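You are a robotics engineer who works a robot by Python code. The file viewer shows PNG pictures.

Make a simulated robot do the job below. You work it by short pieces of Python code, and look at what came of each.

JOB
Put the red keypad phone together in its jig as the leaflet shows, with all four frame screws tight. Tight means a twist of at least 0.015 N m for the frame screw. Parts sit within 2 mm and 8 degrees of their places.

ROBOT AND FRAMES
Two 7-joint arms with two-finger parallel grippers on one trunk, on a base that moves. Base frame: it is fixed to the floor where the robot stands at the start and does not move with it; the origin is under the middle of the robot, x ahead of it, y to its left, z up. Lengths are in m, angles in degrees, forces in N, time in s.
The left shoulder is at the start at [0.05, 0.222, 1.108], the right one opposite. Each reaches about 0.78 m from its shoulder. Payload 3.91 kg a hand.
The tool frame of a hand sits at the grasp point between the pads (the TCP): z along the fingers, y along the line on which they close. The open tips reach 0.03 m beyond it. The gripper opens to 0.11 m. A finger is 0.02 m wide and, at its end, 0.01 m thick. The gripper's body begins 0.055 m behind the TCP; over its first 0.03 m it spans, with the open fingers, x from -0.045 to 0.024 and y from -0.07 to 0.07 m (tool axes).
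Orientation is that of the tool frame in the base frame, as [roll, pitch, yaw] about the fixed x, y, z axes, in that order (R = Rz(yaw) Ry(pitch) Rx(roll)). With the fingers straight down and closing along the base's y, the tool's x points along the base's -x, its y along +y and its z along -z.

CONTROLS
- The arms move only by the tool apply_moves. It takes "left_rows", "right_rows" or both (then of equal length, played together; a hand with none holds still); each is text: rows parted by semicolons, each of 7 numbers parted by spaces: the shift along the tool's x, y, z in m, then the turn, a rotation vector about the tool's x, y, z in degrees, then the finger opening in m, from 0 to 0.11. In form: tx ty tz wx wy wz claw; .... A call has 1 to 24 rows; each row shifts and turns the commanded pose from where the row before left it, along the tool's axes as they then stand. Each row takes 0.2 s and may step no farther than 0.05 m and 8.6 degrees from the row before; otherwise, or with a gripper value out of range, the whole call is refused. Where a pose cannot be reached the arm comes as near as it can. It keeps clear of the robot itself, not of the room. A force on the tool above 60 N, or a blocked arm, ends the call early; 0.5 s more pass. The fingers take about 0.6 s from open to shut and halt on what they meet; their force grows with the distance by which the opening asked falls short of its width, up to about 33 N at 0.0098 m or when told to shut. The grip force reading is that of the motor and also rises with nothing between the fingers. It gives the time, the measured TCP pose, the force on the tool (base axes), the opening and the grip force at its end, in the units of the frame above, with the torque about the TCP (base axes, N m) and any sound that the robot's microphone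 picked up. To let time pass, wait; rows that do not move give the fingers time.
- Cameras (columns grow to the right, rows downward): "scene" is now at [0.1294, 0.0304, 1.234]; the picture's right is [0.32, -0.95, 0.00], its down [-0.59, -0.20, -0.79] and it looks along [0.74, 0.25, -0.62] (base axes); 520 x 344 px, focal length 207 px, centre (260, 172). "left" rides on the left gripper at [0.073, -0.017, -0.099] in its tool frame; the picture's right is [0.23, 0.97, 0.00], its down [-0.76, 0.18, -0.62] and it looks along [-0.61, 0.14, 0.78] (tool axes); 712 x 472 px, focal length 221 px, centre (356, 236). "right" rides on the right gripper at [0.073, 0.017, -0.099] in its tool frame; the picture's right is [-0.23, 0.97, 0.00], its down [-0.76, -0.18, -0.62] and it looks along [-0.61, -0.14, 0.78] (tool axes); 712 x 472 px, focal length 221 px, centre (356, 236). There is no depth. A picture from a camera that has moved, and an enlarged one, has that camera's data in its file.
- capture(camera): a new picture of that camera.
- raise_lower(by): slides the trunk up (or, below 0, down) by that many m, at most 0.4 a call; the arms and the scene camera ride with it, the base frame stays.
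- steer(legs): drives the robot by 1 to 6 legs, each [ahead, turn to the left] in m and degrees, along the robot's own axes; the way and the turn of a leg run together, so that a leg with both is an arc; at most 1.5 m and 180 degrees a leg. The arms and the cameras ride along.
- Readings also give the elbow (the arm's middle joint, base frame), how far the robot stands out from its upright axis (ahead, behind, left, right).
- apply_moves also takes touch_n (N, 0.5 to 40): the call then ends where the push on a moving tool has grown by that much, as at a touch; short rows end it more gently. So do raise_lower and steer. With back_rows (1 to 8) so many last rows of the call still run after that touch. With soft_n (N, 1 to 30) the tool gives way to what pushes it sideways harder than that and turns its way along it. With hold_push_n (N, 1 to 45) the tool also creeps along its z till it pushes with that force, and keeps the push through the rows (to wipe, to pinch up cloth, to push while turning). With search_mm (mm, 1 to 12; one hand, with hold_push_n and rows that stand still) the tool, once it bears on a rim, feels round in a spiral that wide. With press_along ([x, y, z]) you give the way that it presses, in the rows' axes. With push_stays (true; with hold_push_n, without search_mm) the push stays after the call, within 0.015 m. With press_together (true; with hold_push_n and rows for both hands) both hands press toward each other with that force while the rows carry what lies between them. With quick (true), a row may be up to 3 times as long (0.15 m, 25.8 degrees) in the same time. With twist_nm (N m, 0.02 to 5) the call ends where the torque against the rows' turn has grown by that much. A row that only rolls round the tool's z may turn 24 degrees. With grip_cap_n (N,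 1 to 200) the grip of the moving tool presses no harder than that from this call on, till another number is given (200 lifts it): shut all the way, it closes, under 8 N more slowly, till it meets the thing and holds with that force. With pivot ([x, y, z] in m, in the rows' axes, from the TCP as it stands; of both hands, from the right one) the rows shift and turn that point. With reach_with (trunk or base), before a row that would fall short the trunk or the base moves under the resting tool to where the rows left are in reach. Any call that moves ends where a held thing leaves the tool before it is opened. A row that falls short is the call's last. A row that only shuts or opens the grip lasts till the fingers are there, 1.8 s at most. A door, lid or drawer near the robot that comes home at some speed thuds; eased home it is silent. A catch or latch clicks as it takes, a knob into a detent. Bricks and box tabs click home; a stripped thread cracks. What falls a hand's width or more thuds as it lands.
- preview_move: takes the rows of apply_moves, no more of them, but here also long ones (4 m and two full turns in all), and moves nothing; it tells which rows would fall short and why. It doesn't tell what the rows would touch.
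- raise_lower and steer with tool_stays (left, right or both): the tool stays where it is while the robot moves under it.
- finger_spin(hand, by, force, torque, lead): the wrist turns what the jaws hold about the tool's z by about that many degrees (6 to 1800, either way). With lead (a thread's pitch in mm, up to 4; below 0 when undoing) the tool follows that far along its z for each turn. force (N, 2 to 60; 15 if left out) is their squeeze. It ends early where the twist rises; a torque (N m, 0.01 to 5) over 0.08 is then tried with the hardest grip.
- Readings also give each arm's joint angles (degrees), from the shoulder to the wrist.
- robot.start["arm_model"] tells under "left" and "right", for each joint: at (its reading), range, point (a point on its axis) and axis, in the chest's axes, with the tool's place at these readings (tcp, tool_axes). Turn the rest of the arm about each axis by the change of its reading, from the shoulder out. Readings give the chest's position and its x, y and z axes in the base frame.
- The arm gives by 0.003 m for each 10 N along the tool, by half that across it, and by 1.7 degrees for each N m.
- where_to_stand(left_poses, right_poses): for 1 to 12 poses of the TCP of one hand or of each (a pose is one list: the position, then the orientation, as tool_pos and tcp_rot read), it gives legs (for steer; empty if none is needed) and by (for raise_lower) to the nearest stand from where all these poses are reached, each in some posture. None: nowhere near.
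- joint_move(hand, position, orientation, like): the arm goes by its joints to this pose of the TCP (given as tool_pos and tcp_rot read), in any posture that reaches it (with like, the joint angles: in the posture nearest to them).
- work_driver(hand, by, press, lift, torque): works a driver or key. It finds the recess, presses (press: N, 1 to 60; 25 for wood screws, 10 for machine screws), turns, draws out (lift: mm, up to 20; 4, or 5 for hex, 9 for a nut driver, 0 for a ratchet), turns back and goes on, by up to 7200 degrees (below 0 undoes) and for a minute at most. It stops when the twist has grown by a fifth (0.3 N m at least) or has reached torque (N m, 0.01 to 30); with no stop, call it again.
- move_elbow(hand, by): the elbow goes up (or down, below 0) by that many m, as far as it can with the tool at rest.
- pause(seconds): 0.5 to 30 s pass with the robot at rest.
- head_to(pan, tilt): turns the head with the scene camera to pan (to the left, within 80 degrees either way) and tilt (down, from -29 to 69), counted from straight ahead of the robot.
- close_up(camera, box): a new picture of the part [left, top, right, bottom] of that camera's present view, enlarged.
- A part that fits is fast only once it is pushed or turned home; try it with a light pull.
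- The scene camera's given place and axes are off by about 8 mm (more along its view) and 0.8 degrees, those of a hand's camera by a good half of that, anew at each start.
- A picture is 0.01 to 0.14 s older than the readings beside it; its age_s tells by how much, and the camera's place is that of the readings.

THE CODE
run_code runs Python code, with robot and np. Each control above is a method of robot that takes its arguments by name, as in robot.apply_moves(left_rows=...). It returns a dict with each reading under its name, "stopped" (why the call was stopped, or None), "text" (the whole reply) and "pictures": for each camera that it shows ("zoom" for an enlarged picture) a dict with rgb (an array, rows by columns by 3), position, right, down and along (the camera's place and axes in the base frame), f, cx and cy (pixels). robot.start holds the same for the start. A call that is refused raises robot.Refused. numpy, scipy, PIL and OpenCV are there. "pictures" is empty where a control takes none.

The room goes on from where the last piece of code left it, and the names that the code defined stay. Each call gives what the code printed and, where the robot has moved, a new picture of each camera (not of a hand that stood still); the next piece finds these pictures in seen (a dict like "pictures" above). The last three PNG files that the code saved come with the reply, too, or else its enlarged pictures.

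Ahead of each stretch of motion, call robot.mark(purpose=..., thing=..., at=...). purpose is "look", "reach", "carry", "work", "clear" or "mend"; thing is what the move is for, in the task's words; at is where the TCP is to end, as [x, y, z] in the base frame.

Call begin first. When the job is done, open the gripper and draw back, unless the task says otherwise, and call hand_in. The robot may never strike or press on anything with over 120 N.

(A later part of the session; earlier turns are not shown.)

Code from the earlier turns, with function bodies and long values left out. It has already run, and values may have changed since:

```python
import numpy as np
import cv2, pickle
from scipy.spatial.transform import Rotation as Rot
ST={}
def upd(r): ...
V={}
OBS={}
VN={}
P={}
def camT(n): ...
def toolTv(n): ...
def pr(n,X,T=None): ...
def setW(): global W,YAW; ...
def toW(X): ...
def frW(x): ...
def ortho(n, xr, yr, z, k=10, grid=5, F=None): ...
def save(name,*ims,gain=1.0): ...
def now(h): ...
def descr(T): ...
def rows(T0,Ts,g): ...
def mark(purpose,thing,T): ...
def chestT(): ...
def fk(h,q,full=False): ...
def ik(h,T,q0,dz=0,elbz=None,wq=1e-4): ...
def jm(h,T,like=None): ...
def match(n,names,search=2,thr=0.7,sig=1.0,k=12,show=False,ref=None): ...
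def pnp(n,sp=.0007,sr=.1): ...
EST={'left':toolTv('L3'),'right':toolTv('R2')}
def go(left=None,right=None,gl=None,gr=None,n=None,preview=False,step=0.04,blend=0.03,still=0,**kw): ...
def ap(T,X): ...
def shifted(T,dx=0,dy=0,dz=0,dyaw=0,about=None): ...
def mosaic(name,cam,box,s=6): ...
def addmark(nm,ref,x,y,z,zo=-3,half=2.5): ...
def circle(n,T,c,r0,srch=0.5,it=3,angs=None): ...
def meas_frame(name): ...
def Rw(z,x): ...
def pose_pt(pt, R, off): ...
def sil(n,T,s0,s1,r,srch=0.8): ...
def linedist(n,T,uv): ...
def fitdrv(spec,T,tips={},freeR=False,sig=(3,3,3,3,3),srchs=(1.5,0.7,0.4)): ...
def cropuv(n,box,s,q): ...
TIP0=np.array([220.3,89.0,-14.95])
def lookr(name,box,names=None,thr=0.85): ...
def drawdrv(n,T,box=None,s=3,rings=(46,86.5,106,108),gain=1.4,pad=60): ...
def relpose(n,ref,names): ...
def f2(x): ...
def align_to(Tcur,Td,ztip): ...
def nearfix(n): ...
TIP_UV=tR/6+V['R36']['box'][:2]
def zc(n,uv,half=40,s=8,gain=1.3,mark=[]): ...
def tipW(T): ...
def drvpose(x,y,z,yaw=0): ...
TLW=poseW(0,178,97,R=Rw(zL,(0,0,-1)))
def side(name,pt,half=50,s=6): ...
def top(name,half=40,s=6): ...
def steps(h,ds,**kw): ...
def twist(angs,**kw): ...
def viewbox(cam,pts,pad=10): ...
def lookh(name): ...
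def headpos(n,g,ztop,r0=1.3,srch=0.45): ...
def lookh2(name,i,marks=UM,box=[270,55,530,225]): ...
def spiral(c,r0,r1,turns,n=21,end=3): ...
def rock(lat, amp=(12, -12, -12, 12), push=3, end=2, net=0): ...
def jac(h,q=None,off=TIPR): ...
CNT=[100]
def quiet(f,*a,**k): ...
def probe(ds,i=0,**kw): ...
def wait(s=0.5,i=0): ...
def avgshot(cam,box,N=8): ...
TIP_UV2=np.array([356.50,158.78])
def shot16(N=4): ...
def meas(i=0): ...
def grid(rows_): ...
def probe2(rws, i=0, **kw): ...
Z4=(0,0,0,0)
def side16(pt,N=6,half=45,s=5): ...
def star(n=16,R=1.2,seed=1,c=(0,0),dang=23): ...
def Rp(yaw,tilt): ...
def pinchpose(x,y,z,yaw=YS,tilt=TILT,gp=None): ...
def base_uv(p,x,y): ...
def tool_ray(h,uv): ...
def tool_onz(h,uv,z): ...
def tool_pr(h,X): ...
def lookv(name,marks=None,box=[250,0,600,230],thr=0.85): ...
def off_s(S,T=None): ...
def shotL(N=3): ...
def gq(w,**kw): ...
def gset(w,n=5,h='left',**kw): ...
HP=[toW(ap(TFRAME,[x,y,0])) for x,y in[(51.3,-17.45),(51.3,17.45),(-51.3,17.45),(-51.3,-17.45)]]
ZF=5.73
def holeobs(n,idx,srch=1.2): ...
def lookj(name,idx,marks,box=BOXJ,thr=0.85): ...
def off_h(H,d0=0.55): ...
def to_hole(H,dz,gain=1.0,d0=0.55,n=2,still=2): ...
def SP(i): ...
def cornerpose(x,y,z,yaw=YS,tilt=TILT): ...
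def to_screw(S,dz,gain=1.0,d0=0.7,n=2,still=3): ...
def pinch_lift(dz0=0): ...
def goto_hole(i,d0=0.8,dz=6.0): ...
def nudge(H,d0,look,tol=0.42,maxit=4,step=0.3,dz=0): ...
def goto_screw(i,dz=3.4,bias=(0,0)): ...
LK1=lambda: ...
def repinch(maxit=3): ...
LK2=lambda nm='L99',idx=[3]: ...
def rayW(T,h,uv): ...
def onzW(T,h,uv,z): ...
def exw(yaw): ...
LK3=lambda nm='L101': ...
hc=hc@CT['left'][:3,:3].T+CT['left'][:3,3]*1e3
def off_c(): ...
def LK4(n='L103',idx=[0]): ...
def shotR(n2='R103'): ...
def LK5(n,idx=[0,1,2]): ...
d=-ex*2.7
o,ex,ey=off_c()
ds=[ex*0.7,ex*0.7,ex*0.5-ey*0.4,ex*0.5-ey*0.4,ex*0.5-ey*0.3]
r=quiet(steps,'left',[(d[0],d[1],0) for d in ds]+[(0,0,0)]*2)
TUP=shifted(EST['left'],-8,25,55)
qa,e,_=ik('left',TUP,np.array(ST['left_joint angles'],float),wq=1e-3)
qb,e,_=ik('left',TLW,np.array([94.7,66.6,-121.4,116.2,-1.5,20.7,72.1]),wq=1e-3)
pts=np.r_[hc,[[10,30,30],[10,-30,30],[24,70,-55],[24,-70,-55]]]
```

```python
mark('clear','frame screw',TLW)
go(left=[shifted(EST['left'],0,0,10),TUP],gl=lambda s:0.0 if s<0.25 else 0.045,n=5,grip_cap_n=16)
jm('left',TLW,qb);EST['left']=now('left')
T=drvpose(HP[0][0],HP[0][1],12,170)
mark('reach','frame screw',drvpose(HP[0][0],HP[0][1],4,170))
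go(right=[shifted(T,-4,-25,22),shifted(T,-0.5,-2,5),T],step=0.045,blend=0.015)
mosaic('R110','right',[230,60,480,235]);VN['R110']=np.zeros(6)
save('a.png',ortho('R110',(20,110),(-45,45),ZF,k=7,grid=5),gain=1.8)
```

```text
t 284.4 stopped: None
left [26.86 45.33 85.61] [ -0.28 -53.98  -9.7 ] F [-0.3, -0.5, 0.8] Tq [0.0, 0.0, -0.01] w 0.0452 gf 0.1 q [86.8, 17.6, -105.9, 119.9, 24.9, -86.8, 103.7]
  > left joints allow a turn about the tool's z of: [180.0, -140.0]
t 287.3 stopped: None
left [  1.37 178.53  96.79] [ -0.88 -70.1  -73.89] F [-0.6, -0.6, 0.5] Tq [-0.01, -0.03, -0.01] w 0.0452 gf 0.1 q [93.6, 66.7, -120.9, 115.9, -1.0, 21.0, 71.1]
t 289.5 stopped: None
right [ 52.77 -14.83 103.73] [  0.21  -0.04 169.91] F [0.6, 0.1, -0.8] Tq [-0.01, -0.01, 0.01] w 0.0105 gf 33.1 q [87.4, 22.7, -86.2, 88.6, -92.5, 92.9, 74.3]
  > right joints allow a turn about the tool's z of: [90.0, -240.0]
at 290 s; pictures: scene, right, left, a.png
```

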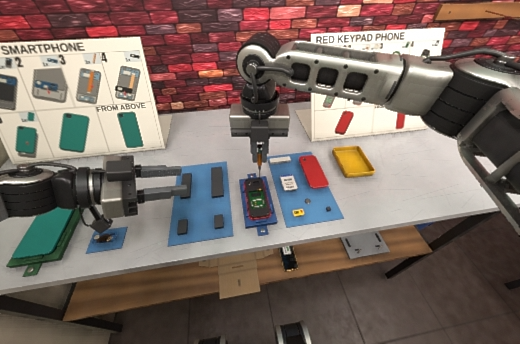

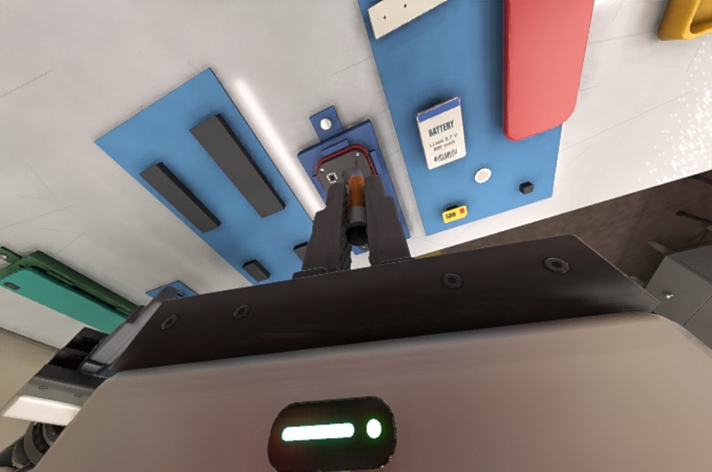

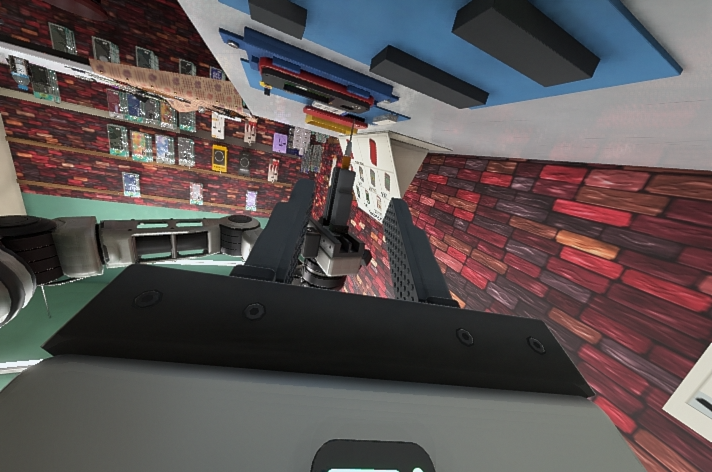

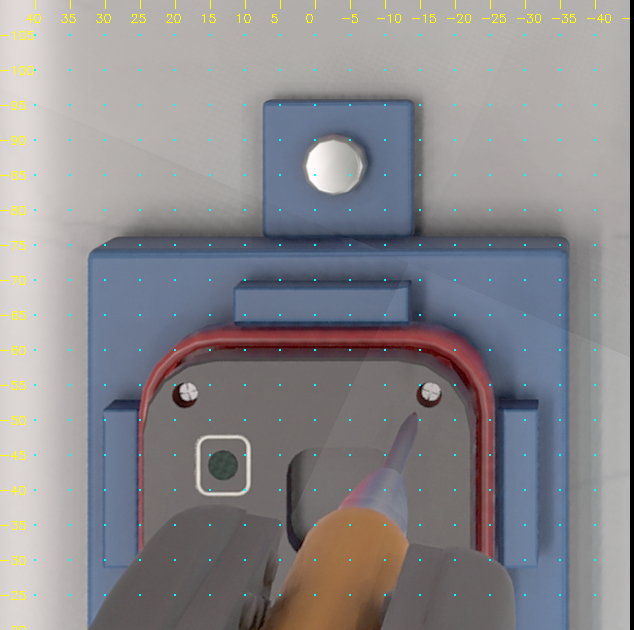

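```python
n='R110'
for i,(c_,r_) in enumerate([(429,395),(185,395)]):
    c,ra,e=circle(n,W,(110-r_/7,45-c_/7,ZF),1.83,0.4,4);print(c,ra,e);P['H%d'%i]=frW(HP[i]);OBS[(n,'H%d'%i)]=(*pr(n,frW(c)),0.4)
pnp(n,sp=.004,sr=.08)
print(match(n,['g4','g5','g6','g7','g8','g9','g10','g11','ba0','ba1','ba2','ba3','w2','w3','sm0','sm1'],search=2,thr=0.8,sig=1.0,show=True) and '')
pnp(n,sp=.004,sr=.1);print(holeobs(n,[0,1],0.4));pnp(n,sp=.004,sr=.1);EST['right']=toolTv(n);print(tipW(EST['right']))
RJ=[]
for i,(x,y,z,hf) in enumerate([(91.4,11.4,-15.6,2.5),(91.4,-12.3,-15.6,2.5),(69,36,-7.7,2.5),(69,-37.2,-7.7,2.5),(45.5,15,ZF+.3,2.2),(38,9,ZF+.3,2.2),(51.37,17.48,ZF,2.6),(65.2,12.3,-2.3,2.2),(65.2,-13,-2.3,2.2),(59,-73.6,-1.7,2.5),(59,-106.4,-1.7,2.5),(41.8,-81.7,-1.7,3),(26.4,-97,-1.7,3),(46.6,-32.3,-2.3,2.2),(46.6,31.7,-2.3,2.2)]):
    addmark('r%d'%i,n,x,y,z,zo=z,half=hf);RJ.append('r%d'%i)
def shotD(N=4,s=4,g=1.3):
    bx=[int(TIP_UV[0])-12,int(TIP_UV[1])-8,int(TIP_UV[0])+12,int(TIP_UV[1])+8]
    im,p=avgshot('right',bx,N);return (255*(cv2.resize(im[170:300,308:428],None,fx=s,fy=s,interpolation=cv2.INTER_CUBIC).clip(0,255)/255)**(1/g)).astype(np.uint8)
save('b.png',shotD(6,5))
```

```text
[ 53.5509 -16.284    5.73  ] 1.8104418868843788 0.019797247373554483
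[53.5159 18.5775  5.73  ] 1.83201932456101 0.025290952543224776
R110 2 pts rms 0.01 corr [-1.86  1.49 -0.14] [-0. -0.  0.] tool [ 50.68 -15.98 103.88] [  0.21  -0.04 169.91]
R110 [('g4', 0.86, [0.2, 0.0]), ('g5', 0.92, [0.1, 0.1]), ('g6', 0.98, [0.1, 0.0]), ('g7', 0.99, [0.1, 0.1]), ('g8', 0.97, [0.5, -0.2]), ('g9', 0.98, [0.6, -0.1]), ('g11', 0.87, [0.9, -0.2]), ('ba0', 0.96, [0.2, 0.0]), ('ba1', 0.93, [0.2, 0.1]), ('ba2', 0.99, [0.2, 0.1]), ('ba3', 0.99, [0.2, 0.1]), ('w2', 0.95, [0.3, -0.1]), ('w3', 0.89, [0.3, -0.2]), ('sm0', 0.98, [0.3, 0.2]), ('sm1', 0.96, [0.2, 0.2])]

R110 17 pts rms 1.77 corr [-1.84  1.36 -0.17] [-0.09 -0.09 -0.05] tool [ 50.72 -15.84 103.91] [  0.3   -0.13 169.96]
[(0, array([-0.14,  0.01,  0.  ]), np.float64(1.81), np.float64(0.021)), (1, array([-0.16,  0.01,  0.  ]), np.float64(1.83), np.float64(0.029))]
R110 17 pts rms 1.78 corr [-1.84  1.35 -0.17] [-0.09 -0.09 -0.05] tool [ 50.72 -15.84 103.91] [  0.3   -0.13 169.96]
[ 50.5394 -16.2658  11.551 ]
at 290 s; pictures: b.png
```

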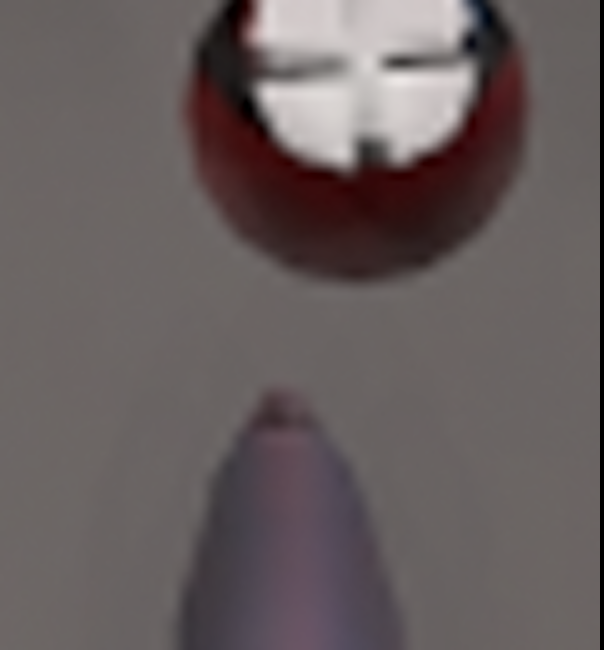

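```python
TIP2=tool_onz('right',TIP_UV2,93.15);print(TIP2)
HQ=[h+np.array([-0.15,0,0]) for h in HP]
def lookd(i,marks,box=[230,60,480,235],n=None,show=False):
    CNT[0]+=1;n=n or 'D%d'%CNT[0]
    mosaic(n,'right',box);VN[n]=np.zeros(6)
    m=match(n,marks,search=3.5,thr=0.8,sig=0.7);quiet(pnp,n,sp=.003,sr=.15)
    m=match(n,marks,search=0.7,thr=0.85,sig=0.7);(pnp if show else lambda *a,**k:quiet(pnp,*a,**k))(n,sp=.003,sr=.15);EST['right']=toolTv(n)
    t=toW(ap(EST['right'],TIP2));cam=toW(camT(n)[:3,3]);az=np.degrees(np.arctan2(cam[1]-t[1],cam[0]-t[0]))
    c,ra,e=circle(n,W,HQ[i],1.82,0.6,4,az+np.arange(-130,131,5))
    if c is None or e>0.07: c=HQ[i]
    print('   marks',len(m),'tip',np.round(t,2),'hole',np.round(c[:2],2),round(e,3),'off',np.round(t[:2]-c[:2],2),'ang',descr(EST['right'])[1])
    return n,t,t[:2]-c[:2]
def mv(rws,**kw):
    Ts=[];T=EST['right']
    for d in rws:
        T=shifted(T,*d,about=ap(T,TIP2));Ts.append(T)
    r=upd(robot.apply_moves(right_rows=rows(EST['right'],Ts,0),**kw));EST['right']=Ts[-1]
    F=np.array(r.get('right_mean force') or r['right_wrist_force'])@W[:3,:3]
    print('t',r['t'],r['stopped'],np.round(np.sum(rws,0),2),'F_W',np.round(F,2),'Tq',r['right_torque'],'q7',r['right_joint angles'][6],[l for l in r['text'].split('\n') if l.startswith('heard')]);return r
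t=toW(ap(EST['right'],TIP2));d=HQ[0][:2]-t[:2];print(t,d)
d=d*0.7
mv([(d[0]/2,d[1]/2,-2.2,2),(d[0]/2,d[1]/2,-2.0,2),Z4,Z4,Z4])
n,t,o=lookd(0,RJ,show=True);save('b.png',shotD())
```

```text
[ 0.104  -0.1806 93.15  ]
[ 50.5671 -16.122   10.7602] [ 0.7028 -1.2931]
t 290.6 None [ 0.49 -0.91 -4.2   4.  ] F_W [-0.13 -0.02 -0.31] Tq [0.0, 0.01, 0.01] q7 70.2 []
D122 15 pts rms 0.23 corr [-2.11  2.13  0.34] [ 0.04 -0.03 -0.1 ] tool [ 51.05 -17.86 100.19] [  0.28  -0.08 173.9 ]
   marks 15 tip [ 50.98 -18.12   7.04] hole [ 51.23 -17.41] 0.015 off [-0.25 -0.71] ang [  0.28  -0.08 173.9 ]
at 291 s; pictures: scene, right, b.png
```

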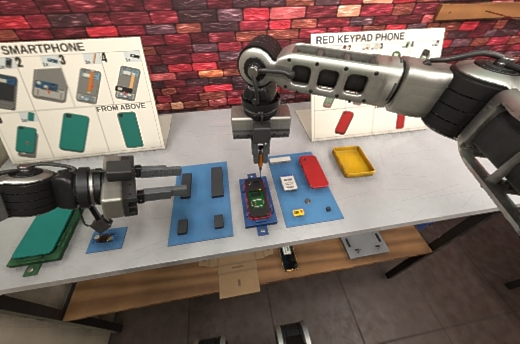

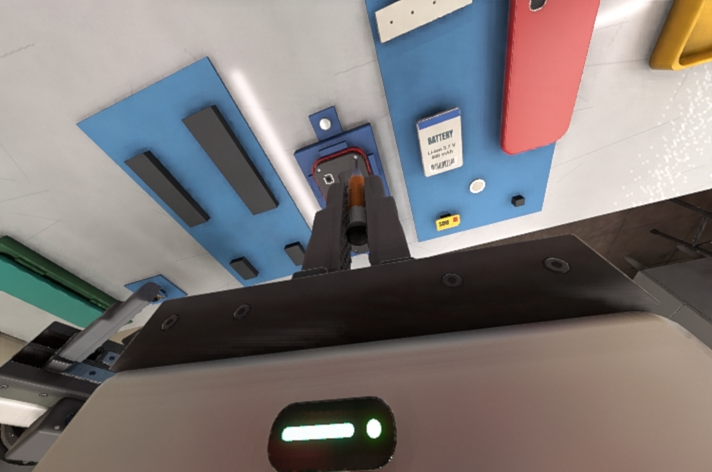

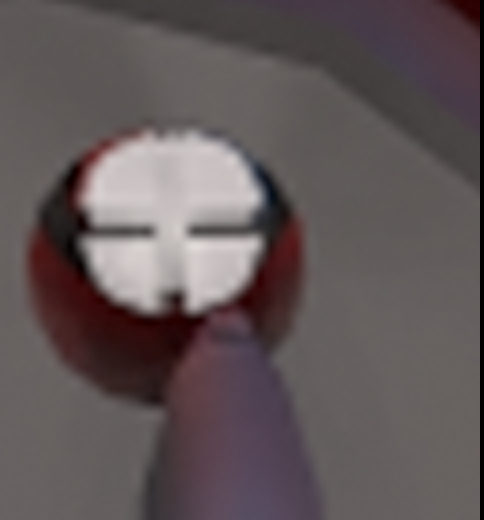

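```python
mv([(-0.5,-1.2,0,0),(-0.3,-0.6,0,0),Z4,(0.5,0.7,0,0),(0.4,0.6,0,0),Z4,Z4,Z4,Z4])
n,t,o=lookd(0,RJ);save('b.png',shotD())
```

```text
t 292.5 None [ 0.1 -0.5  0.   0. ] F_W [-0.02  0.16 -0.05] Tq [0.0, 0.01, 0.02] q7 70.0 []
   marks 15 tip [ 51.83 -18.95   6.81] hole [ 51.22 -17.43] 0.024 off [ 0.61 -1.52] ang [  0.29  -0.05 173.89]
at 293 s; pictures: scene, b.png
```

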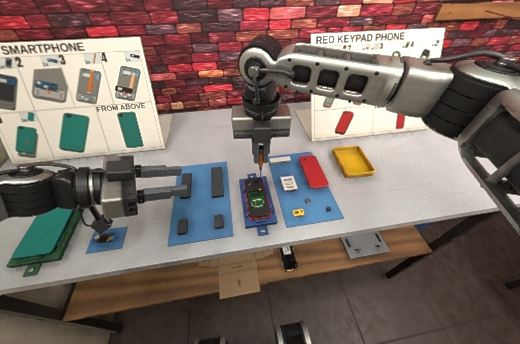

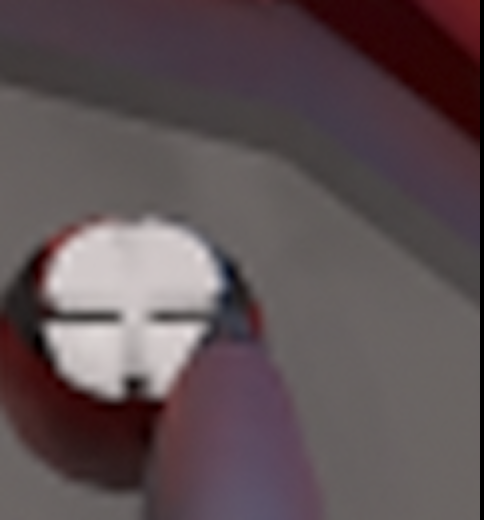

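```python
mv([(-0.25,0.6,0,0),(-0.2,0.55,0,0),Z4,Z4,Z4,Z4])
n,t,o=lookd(0,RJ);save('b.png',shotD())
```

```text
t 293.8 None [-0.45  1.15  0.    0.  ] F_W [-0.04  0.33 -0.12] Tq [-0.01, -0.01, -0.02] q7 70.2 []
   marks 15 tip [ 50.94 -17.78   6.8 ] hole [ 51.21 -17.43] 0.027 off [-0.27 -0.36] ang [  0.23   0.02 173.87]
at 294 s; pictures: scene, b.png
```

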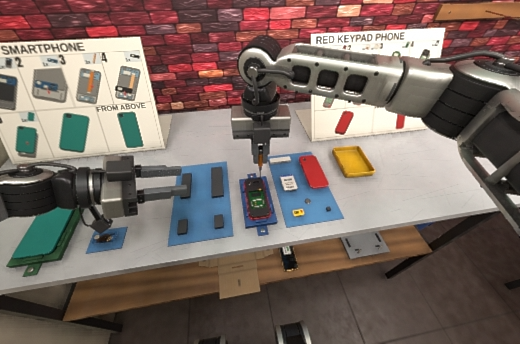

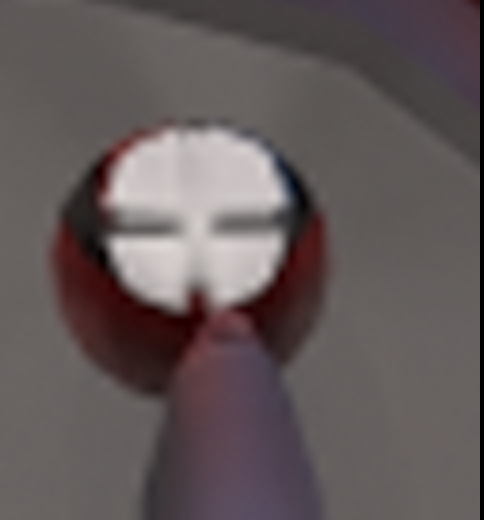

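```python
mv([(0.05,0.38,0,0),Z4,Z4,Z4,Z4])
n,t,o=lookd(0,RJ);save('b.png',shotD())
```

```text
t 294.9 None [0.05 0.38 0.   0.  ] F_W [ 0.52 -0.05 -0.17] Tq [-0.01, -0.05, 0.0] q7 70.2 []
   marks 15 tip [ 51.09 -16.73   6.72] hole [ 51.24 -17.42] 0.024 off [-0.15  0.69] ang [  0.3    0.01 173.89]
at 295 s; pictures: scene, b.png
```

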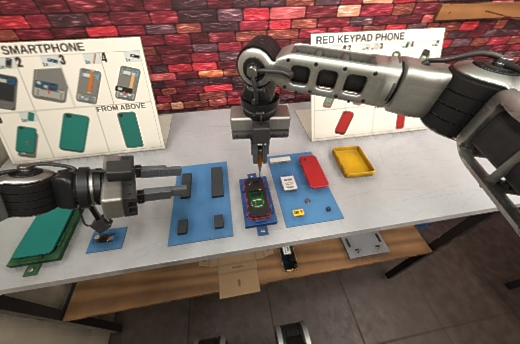

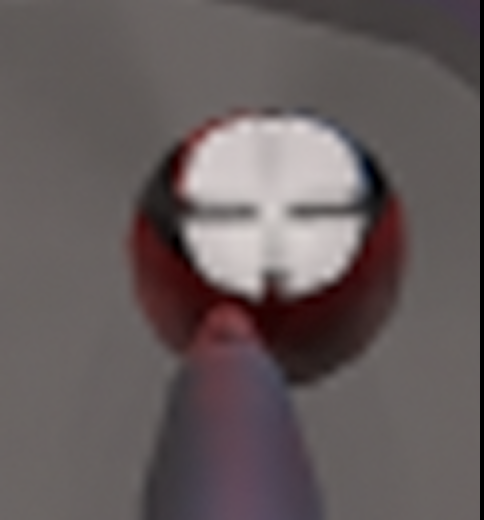

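```python
def lean(T,dx,dy):
    R=Rot.from_rotvec(W[:3,:3]@np.array([dy,-dx,0])/93.15).as_matrix();T=T.copy();T[:3,:3]=R@T[:3,:3];return T
def leanmv(dx,dy,base=(0,0,0),still=3,**kw):
    T=lean(EST['right'],dx,dy);T[:3,3]+=np.array(base)*1e-3
    D=np.linalg.inv(EST['right'])@T
    row=' '.join('%.6f'%x for x in D[:3,3])+' '+' '.join('%.4f'%x for x in Rot.from_matrix(D[:3,:3]).as_rotvec(degrees=True))+' 0'
    r=upd(robot.apply_moves(right_rows='; '.join([row]+['0 0 0 0 0 0 0']*still),**kw));EST['right']=T
    F=np.array(r.get('right_mean force') or r['right_wrist_force'])@W[:3,:3]
    print('t',r['t'],r['stopped'],'lean',np.round([dx,dy],2),'F_W',np.round(F,2),r['right_tool_pos'],r['right_tcp_rot']);return r
print(ST['right_tool_pos'],ST['right_tcp_rot'])
leanmv(0.15,-0.68,base=(0,0.25,0))
n,t,o=lookd(0,RJ,show=True);save('b.png',shotD())
```

```text
[0.7435, 0.1237, 0.9202] [179.7, 0.0, 13.1]
t 295.8 None lean [ 0.15 -0.68] F_W [0.27 0.35 0.02] [0.7432, 0.1216, 0.9192] [179.7, 0.0, 13.1]
D126 15 pts rms 0.26 corr [-1.47  2.57  0.12] [-0.02 -0.06 -0.05] tool [ 50.92 -17.69  99.82] [  0.24  -0.02 173.86]
   marks 15 tip [ 50.96 -17.91   6.67] hole [ 51.25 -17.43] 0.022 off [-0.29 -0.48] ang [  0.24  -0.02 173.86]
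at 296 s; pictures: scene, b.png
```

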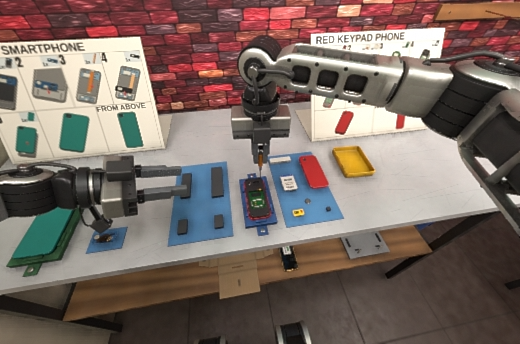

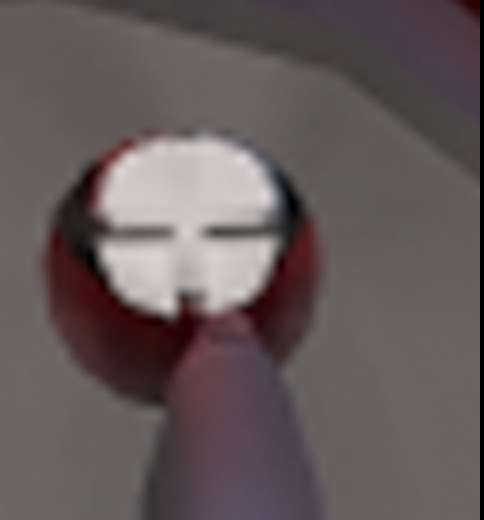

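```python
mark('work','frame screw',drvpose(HP[0][0],HP[0][1],3,170))
r=upd(robot.work_driver(hand='right',by=3600,press=8,lift=4,torque=0.02))
print(r['text'])
EST['right']=now('right')
save('b.png',shotD())
```

```text
t: 358.6
left_tool_pos: [0.629, 0.2891, 0.9169]
left_tcp_rot: [-179.4, 70.1, 124.9]
left_wrist_force: [-0.3, 0.0, 0.1]
left_mean force: [0.02, -0.01, 0.07]
left_torque: [0.02, -0.01, -0.01]
left_grip_width: 0.0452
left_grip_force: 0.0
left_joint angles: [93.0, 66.5, -120.6, 115.7, -0.8, 20.9, 70.7]
left_elbow: [0.3027, 0.5647, 1.1092]
right_tool_pos: [0.7438, 0.1215, 0.9154]
right_tcp_rot: [179.6, 0.4, 117.1]
right_wrist_force: [0.5, -0.1, -0.6]
right_mean force: [-0.21, -0.22, 3.83]
right_torque: [0.04, 0.03, 0.02]
right_grip_width: 0.0105
right_grip_force: 32.7
right_joint angles: [84.9, 23.2, -84.4, 89.2, -95.2, 93.5, -33.7]
right_elbow: [0.6915, -0.1621, 1.0891]
trunk travel left (down, up): [-0.354, 0.128]
robot x, y, heading: [0.2756, 0.0435, 17.7]
stands out: [0.528, 0.293, 0.558, 0.383]
chest position: [0.2758, 0.0423, 1.1115]
chest axes: [[0.9523, 0.3051, 0.0001], [-0.3051, 0.9523, 0.0], [-0.0001, 0.0, 1.0]]
head pan, tilt: [-8.0, 48.0]
stops so far: 1
turned: 0.0
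stopped: the bit has found no recess
at 359 s; pictures: scene, right, b.png
```

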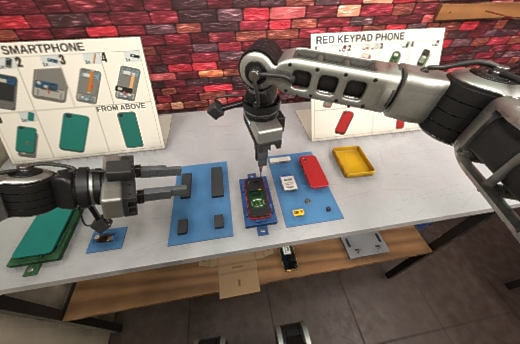

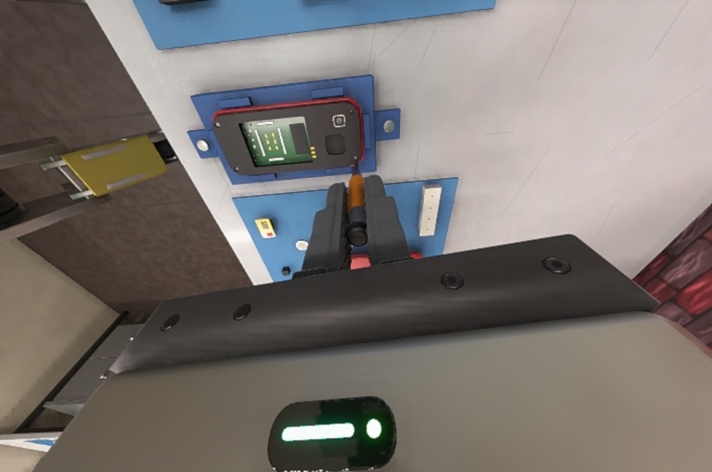

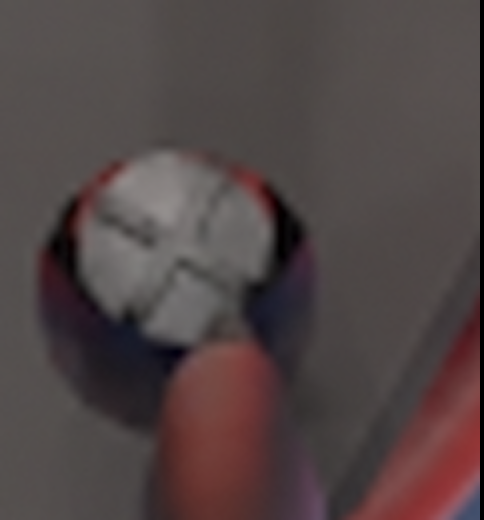

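```python
print(V['S1']['box'],V['S1']['rgb'].shape)
b=V['S1']['box'];im=V['S1']['rgb']
x0,y0=int((300-b[0])*6),int((190-b[1])*6)
save('a.png',im[max(y0,0):y0+420,x0:x0+800],gain=1.5)
for k in ['L28','L29','L30','L31','L32','R33','L34','R34','R35','L36','R36']: print(k,V[k]['box'],np.round(toW(camT(k)[:3,3])))
save('b.png',robot.start['pictures']['left']['rgb'],robot.start['pictures']['right']['rgb'])
```

```text
[160, 135, 350, 250] (690, 1140, 3)
L28 [140, 0, 480, 290] [-70. -13. 124.]
L29 [150, 0, 560, 300] [217.  66. 127.]
L30 [300, 70, 520, 290] [223.  65. 104.]
L31 [300, 70, 420, 290] [159.  63. 190.]
L32 [300, 70, 420, 290] [-13. 201.  74.]
R33 [200, 40, 480, 250] [-37.  85. 338.]
L34 [280, 70, 420, 300] [-14. 201.  75.]
R34 [190, 0, 470, 290] [-35.  87. 285.]
R35 [190, 0, 470, 290] [-36.  85. 284.]
L36 [280, 70, 420, 300] [-14. 201.  75.]
R36 [190, 0, 470, 290] [-36.  85. 284.]
at 359 s; pictures: a.png, b.png
```

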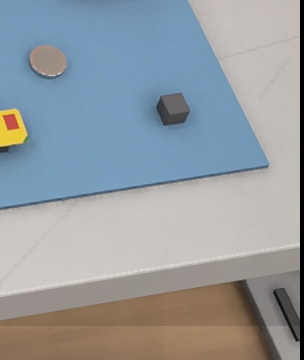

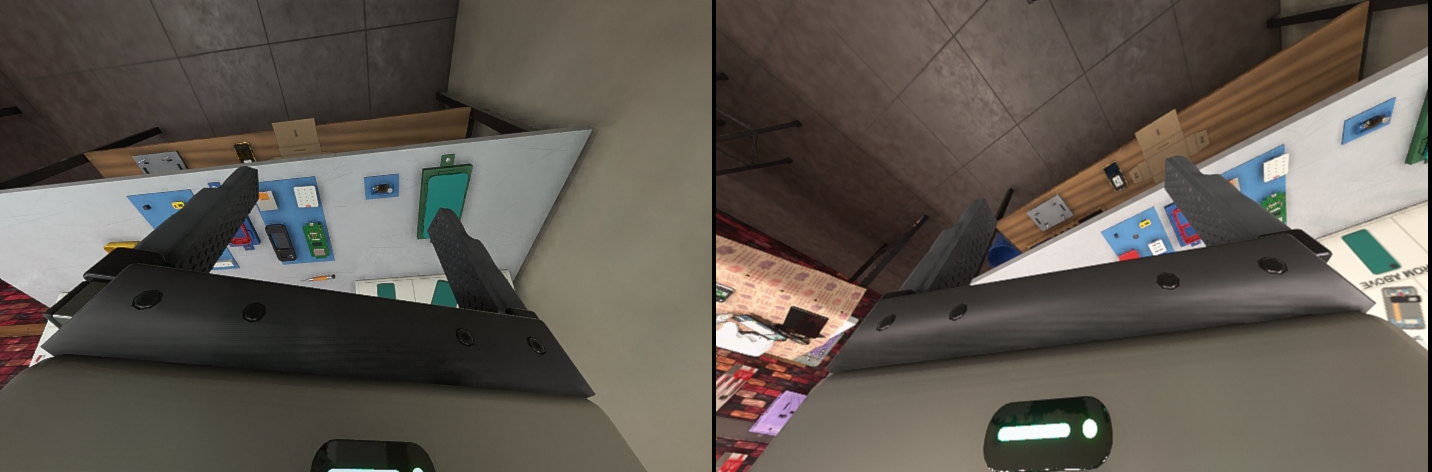

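```python
ims=[]
for k,X in (('L29',TIP0),('L30',TIP0)):
    q=pr(k,frW(X));print(k,q,np.linalg.norm(toW(camT(k)[:3,3])-np.array(X)));ims.append(zc(k,q,35,8,1.5))
save('a.png',*ims)
ims=[]
for k in('L31','L32','L34','L36'):
    ims.append(cv2.resize(V[k]['rgb'],None,fx=0.4,fy=0.4,interpolation=cv2.INTER_AREA))
save('b.png',*ims,gain=1.4)
```

```text
L29 [1318.2516  644.9355] 143.98949990367987
L30 [422.856  324.4206] 121.30434353066642
at 359 s; pictures: a.png, b.png
```

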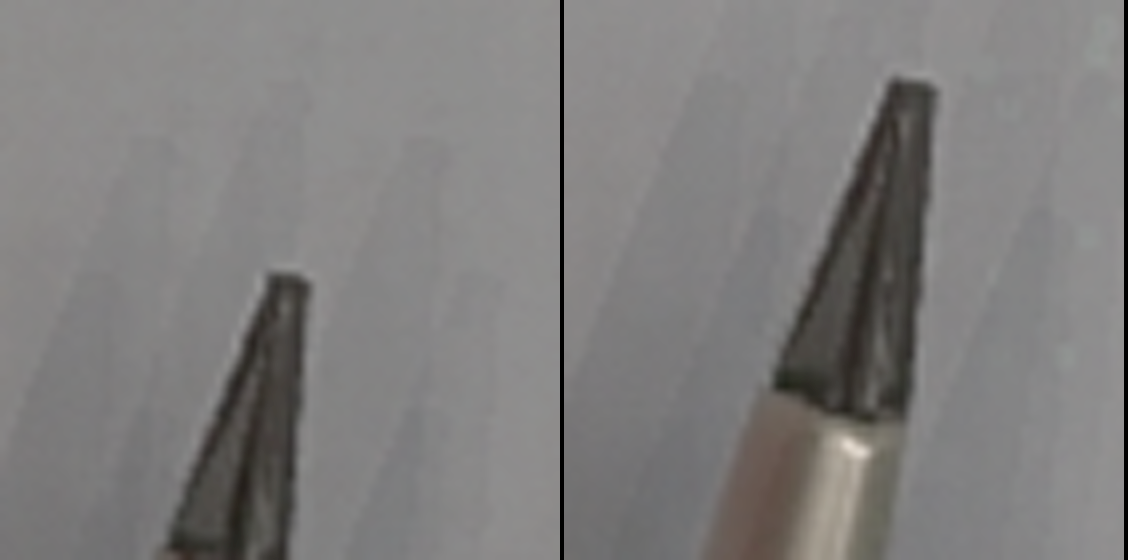

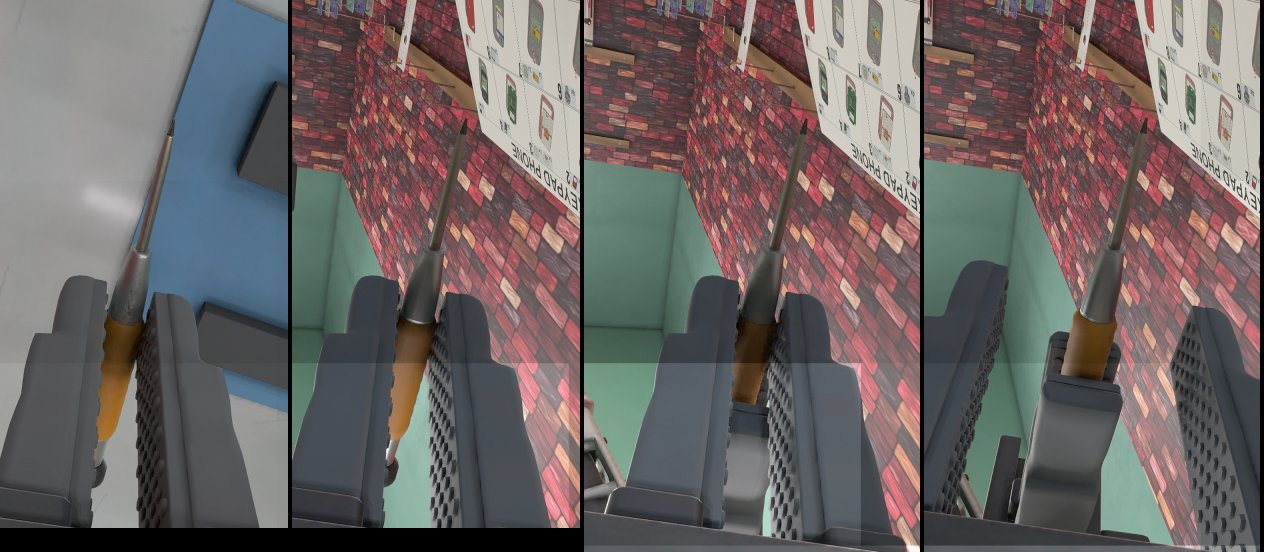

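```python
BOXD=[190,60,480,235]
n,t,o=lookd(0,RJ,box=BOXD,show=True)
mark('reach','frame screw',drvpose(HP[0][0],HP[0][1],4,248))
mv([(0,0,1.5,0),(-o[0]/4,-o[1]/4,0.3,-7.5),(-o[0]/4,-o[1]/4,0,-7.5),(-o[0]/4,-o[1]/4,0,-7.5),(-o[0]/4,-o[1]/4,0,-7.5),Z4,Z4,Z4])
n,t,o=lookd(0,RJ,box=BOXD,show=True);print(ST['right_tool_pos'],ST['right_tcp_rot']);save('b.png',shotD())
```

```text
D127 6 pts rms 3.62 corr [-1.19 -2.15 -1.15] [-0.32 -0.53  0.19] tool [ 50.15 -18.65  95.36] [  0.9   -0.81 -82.53]
   marks 6 tip [ 51.57 -19.68   2.23] hole [ 51.43 -17.3 ] 0.05 off [ 0.15 -2.38] ang [  0.9   -0.81 -82.53]
t 360.3 None [ -0.15   2.38   1.8  -30.  ] F_W [-0.09  0.02 -0.79] Tq [-0.03, -0.01, -0.01] q7 -3.9 []
D128 7 pts rms 2.57 corr [-1.36  1.39  0.05] [-0.23 -0.12 -0.04] tool [ 51.42 -15.71  96.24] [   0.54   -0.91 -112.05]
   marks 7 tip [ 51.55 -17.24   3.1 ] hole [ 51.27 -17.9 ] 0.028 off [0.28 0.66] ang [   0.54   -0.91 -112.05]
[0.7427, 0.124, 0.9162] [179.7, 0.7, 87.2]
at 360 s; pictures: scene, right, b.png
```

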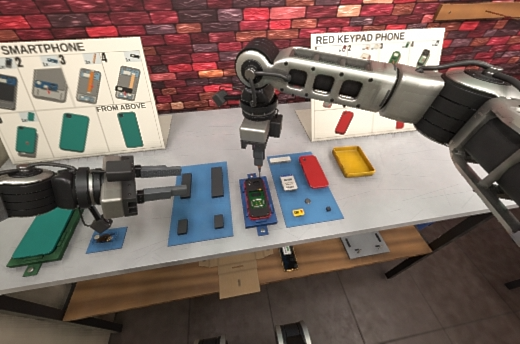

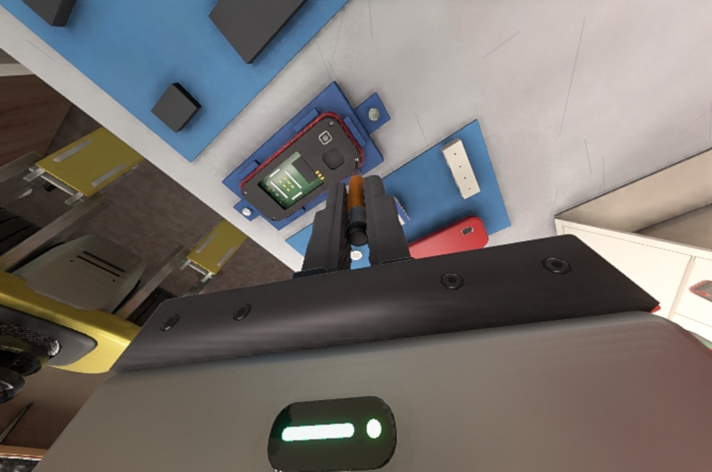

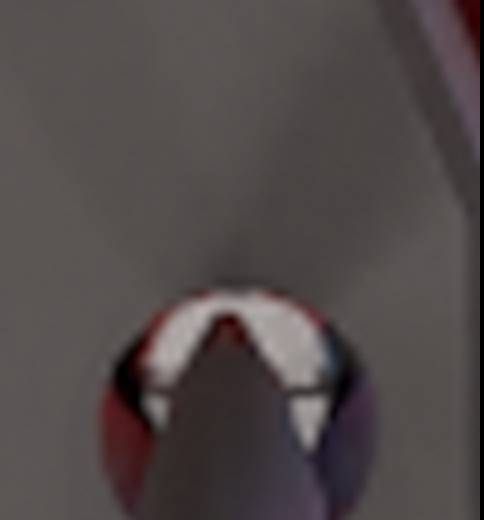

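```python
def fitH(n,idx,srs=(1.6,0.7,0.35),sr_=0.15,tgt=None,verbose=False):
    got={}
    for sr in srs:
        got={}
        for i in idx:
            angs=None
            if i==tgt:
                cam=toW(camT(n)[:3,3]);angs=np.degrees(np.arctan2(cam[1]-HQ[i][1],cam[0]-HQ[i][0]))+np.arange(-115,116,5)
            c,ra,e=circle(n,W,HQ[i],1.82,sr,4,angs);OBS.pop((n,'H%d'%i),None)
            if c is not None and e<0.06 and abs(ra-1.82)<0.07: P['H%d'%i]=frW(HQ[i]);OBS[(n,'H%d'%i)]=(*pr(n,frW(c)),0.3 if i!=tgt else 0.6);got[i]=np.round(c-HQ[i],2)[:2].tolist()
        if got: quiet(pnp,n,sp=.003,sr=sr_)
    if verbose: print(got);pnp(n,sp=.003,sr=sr_)
    return got
n='D128'
for k in [k for k in OBS if k[0]==n]: OBS.pop(k)
VN[n]=np.zeros(6)
print(toW(ap(toolTv(n),TIP2)))
save('a.png',ortho(n,(-70,100),(-45,45),ZF,k=5,grid=10),gain=1.6)
fitH(n,[0,1,2,3],srs=(2.2,1.2,0.6,0.35),tgt=0,verbose=True);print(toW(ap(toolTv(n),TIP2)))
save('b.png',ortho(n,(-70,100),(-45,45),ZF,k=5,grid=10),gain=1.6)
```

```text
[ 50.5036 -15.1301   3.1175]
{0: [0.05, 0.08], 2: [-0.01, -0.01], 3: [-0.03, 0.01]}
D128 3 pts rms 0.17 corr [-1.07  1.56 -0.23] [-0.03  0.03 -0.02] tool [ 51.69 -15.49  96.51] [   0.34   -0.75 -112.06]
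[ 51.615  -16.6705   3.371 ]
at 360 s; pictures: a.png, b.png
```

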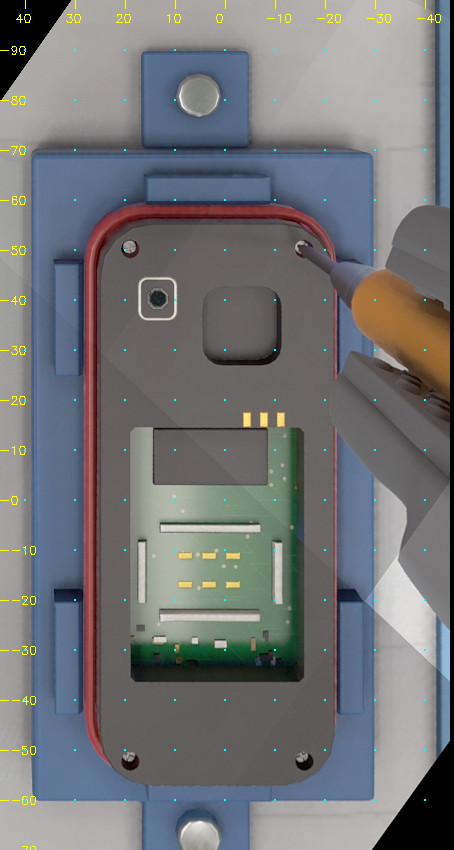

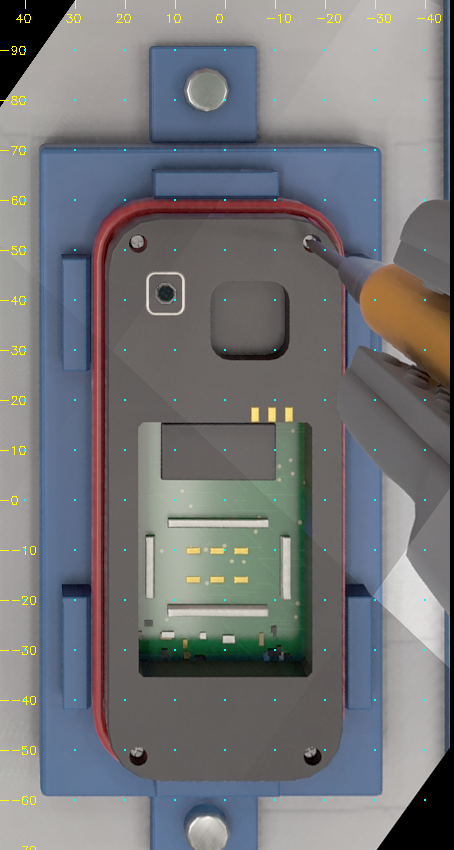

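```python
EST['right']=toolTv('D128')
mosaic('LS','left',[250,40,420,150]);VN['LS']=np.zeros(6)
q=pr('LS',frW(HP[0]));print(q/6+[250,40],toW(camT('LS')[:3,3]))
def sideJ(i,N=6,half=50,s=5,dz=1.5):
    uv=pr('LS',frW(HP[i]+[0,0,dz]))/6+V['LS']['box'][:2];b=[int(uv[0])-12,int(uv[1])-8,int(uv[0])+12,int(uv[1])+8]
    im,p=avgshot('left',b,N);k=p['f']/221
    q=np.array([p['cx']+(uv[0]-356)*k,p['cy']+(uv[1]-236)*k]).astype(int)
    c=im[q[1]-half:q[1]+half,q[0]-half:q[0]+half][::-1,::-1]
    return (255*(cv2.resize(c,None,fx=s,fy=s,interpolation=cv2.INTER_CUBIC).clip(0,255)/255)**(1/1.8)).astype(np.uint8)
save('a.png',sideJ(0,8,70,6))
```

```text
[353.9464 113.1625] [-40.7134 280.5145  62.2663]
at 360 s; pictures: a.png
```

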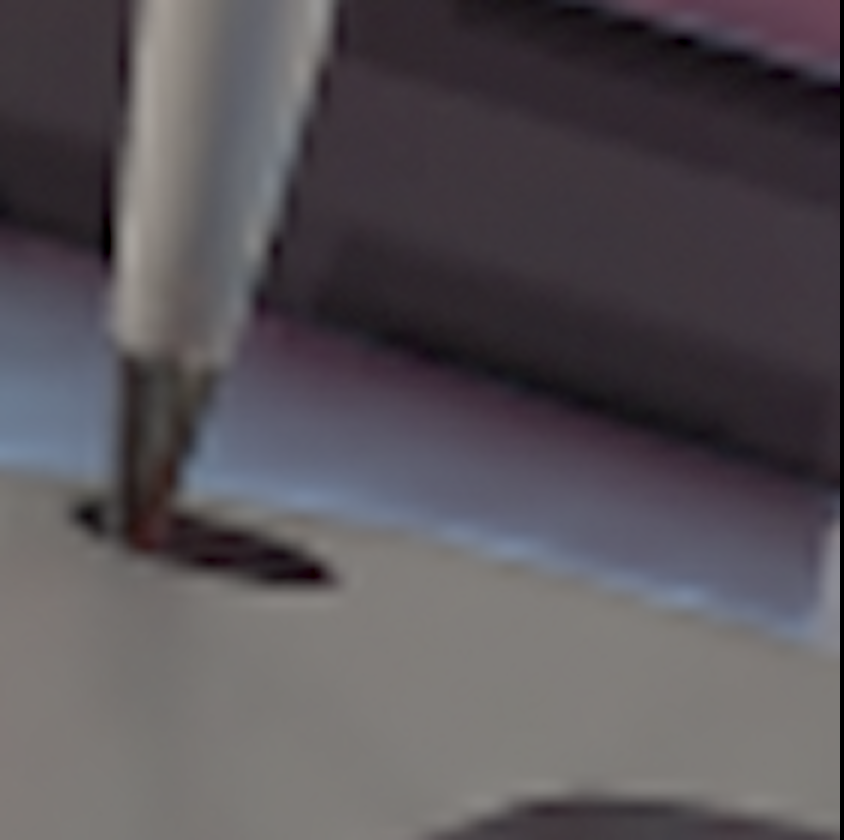

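```python
TIPE=tool_onz('right',TIP_UV2,91.65)
LAST={}
def m3(i=0,idx=(0,1,2,3),box=[220,100,380,215],pr_=True):
    CNT[0]+=1;n='D%d'%CNT[0]
    mosaic(n,'right',box);VN[n]=np.zeros(6)
    D=np.linalg.inv(toolTv(n))@EST['right'];VN[n][:3]=D[:3,3]
    g=fitH(n,idx,srs=(1.5,0.7,0.35,0.3),tgt=i);EST['right']=toolTv(n)
    t=toW(ap(EST['right'],TIPE));c=HQ[i][:2]+np.array(g.get(i,[0,0]));o=t[:2]-c
    ob=W[:2,:2]@o
    if pr_: print('   holes',list(g),'z %.2f'%t[2],'off',np.round(o,2),'base',np.round(ob,2),'ang',descr(EST['right'])[1],'tcp',np.round(EST['right'][:3,3]*1e3,2),ST['right_tcp_rot'])
    if len(V)>260:
        for k in [k for k in V if k[0] in'DM' and k[1:].isdigit() and k!=n][:-3]: V.pop(k)
    return t,o
def rowT(A,B,g=0):
    D=np.linalg.inv(A)@B
    return ' '.join('%.6f'%x for x in D[:3,3])+' '+' '.join('%.4f'%x for x in Rot.from_matrix(D[:3,:3]).as_rotvec(degrees=True))+' %g'%g
def cmd(base=(0,0,0),ln=(0,0),still=3,**kw):
    T=lean(EST['right'],*ln);T[:3,3]+=np.array(base)*1e-3
    r=upd(robot.apply_moves(right_rows='; '.join([rowT(EST['right'],T)]+['0 0 0 0 0 0 0']*still),**kw));EST['right']=T
    F=np.array(r.get('right_mean force') or r['right_wrist_force'])@W[:3,:3]
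    print('t',r['t'],r['stopped'],'base',base,'lean',np.round(ln,2),'F_W',np.round(F,2));return r
t,o=m3()
cmd((0,-1.0,0));t,o=m3()
cmd();t,o=m3()
save('b.png',shotD(),sideJ(0))
```

```text
holes [0, 1, 2] z 5.11 off [0.71 1.28] base [0.24 1.44] ang [   0.4    -0.83 -111.99] tcp [741.69 124.17 916.31] [179.7, 0.7, 87.2]
t 361.2 None base (0, -1.0, 0) lean [0 0] F_W [ 0.07 -0.   -0.01]
   holes [0, 1, 2] z 5.10 off [-0.11 -0.08] base [-0.08 -0.11] ang [   0.41   -0.73 -111.95] tcp [741.36 122.41 916.31] [179.6, 0.7, 87.2]
t 362.1 None base (0, 0, 0) lean [0 0] F_W [0.03 0.02 0.1 ]
   holes [0, 1, 2] z 5.06 off [-0.09 -0.12] base [-0.04 -0.14] ang [   0.41   -0.72 -111.95] tcp [741.37 122.35 916.26] [179.6, 0.7, 87.2]
at 362 s; pictures: scene, b.png
```

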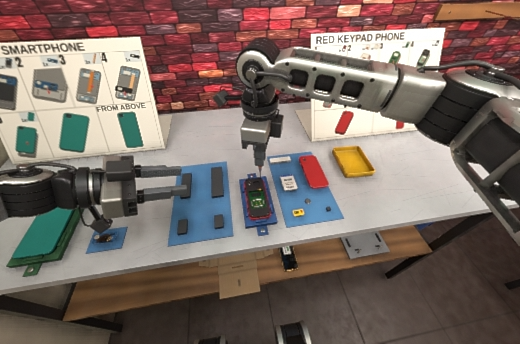

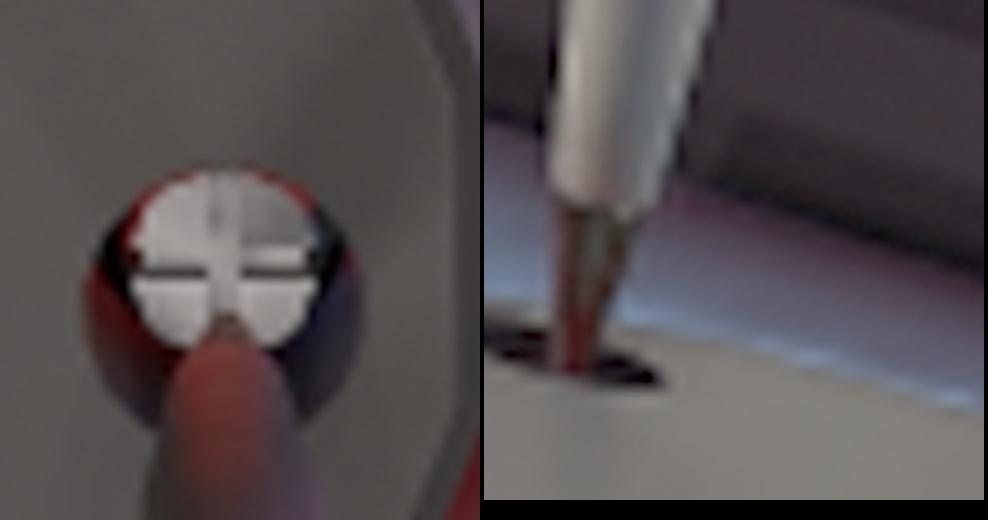

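```python
TIP_UV2=np.array([356.50,159.03]);TIPE=tool_onz('right',TIP_UV2,91.65)
t,o=m3()
for k in range(3):
    cmd(ln=(0.17,0.25));t,o=m3()
    if o@np.array([.57,.82])>-0.15: break
save('b.png',shotD(),sideJ(0))
```

```text
holes [0, 2] z 4.91 off [-0.22 -0.34] base [-0.1  -0.39] ang [   0.35   -0.71 -112.  ] tcp [741.47 122.24 916.11] [179.6, 0.7, 87.2]
t 363.0 None base (0, 0, 0) lean [0.17 0.25] F_W [-0.12 -0.31 -0.12]
   holes [0, 2] z 4.93 off [-0.25 -0.36] base [-0.11 -0.42] ang [   0.35   -0.72 -111.99] tcp [741.45 122.27 916.14] [179.6, 0.7, 87.2]
t 363.9 None base (0, 0, 0) lean [0.17 0.25] F_W [-0.12 -0.38 -0.09]
   holes [0, 2] z 4.88 off [-0.17  0.21] base [-0.23  0.15] ang [   0.28   -0.32 -111.97] tcp [741.41 122.15 916.09] [179.8, 0.1, 87.2]
at 364 s; pictures: scene, b.png
```

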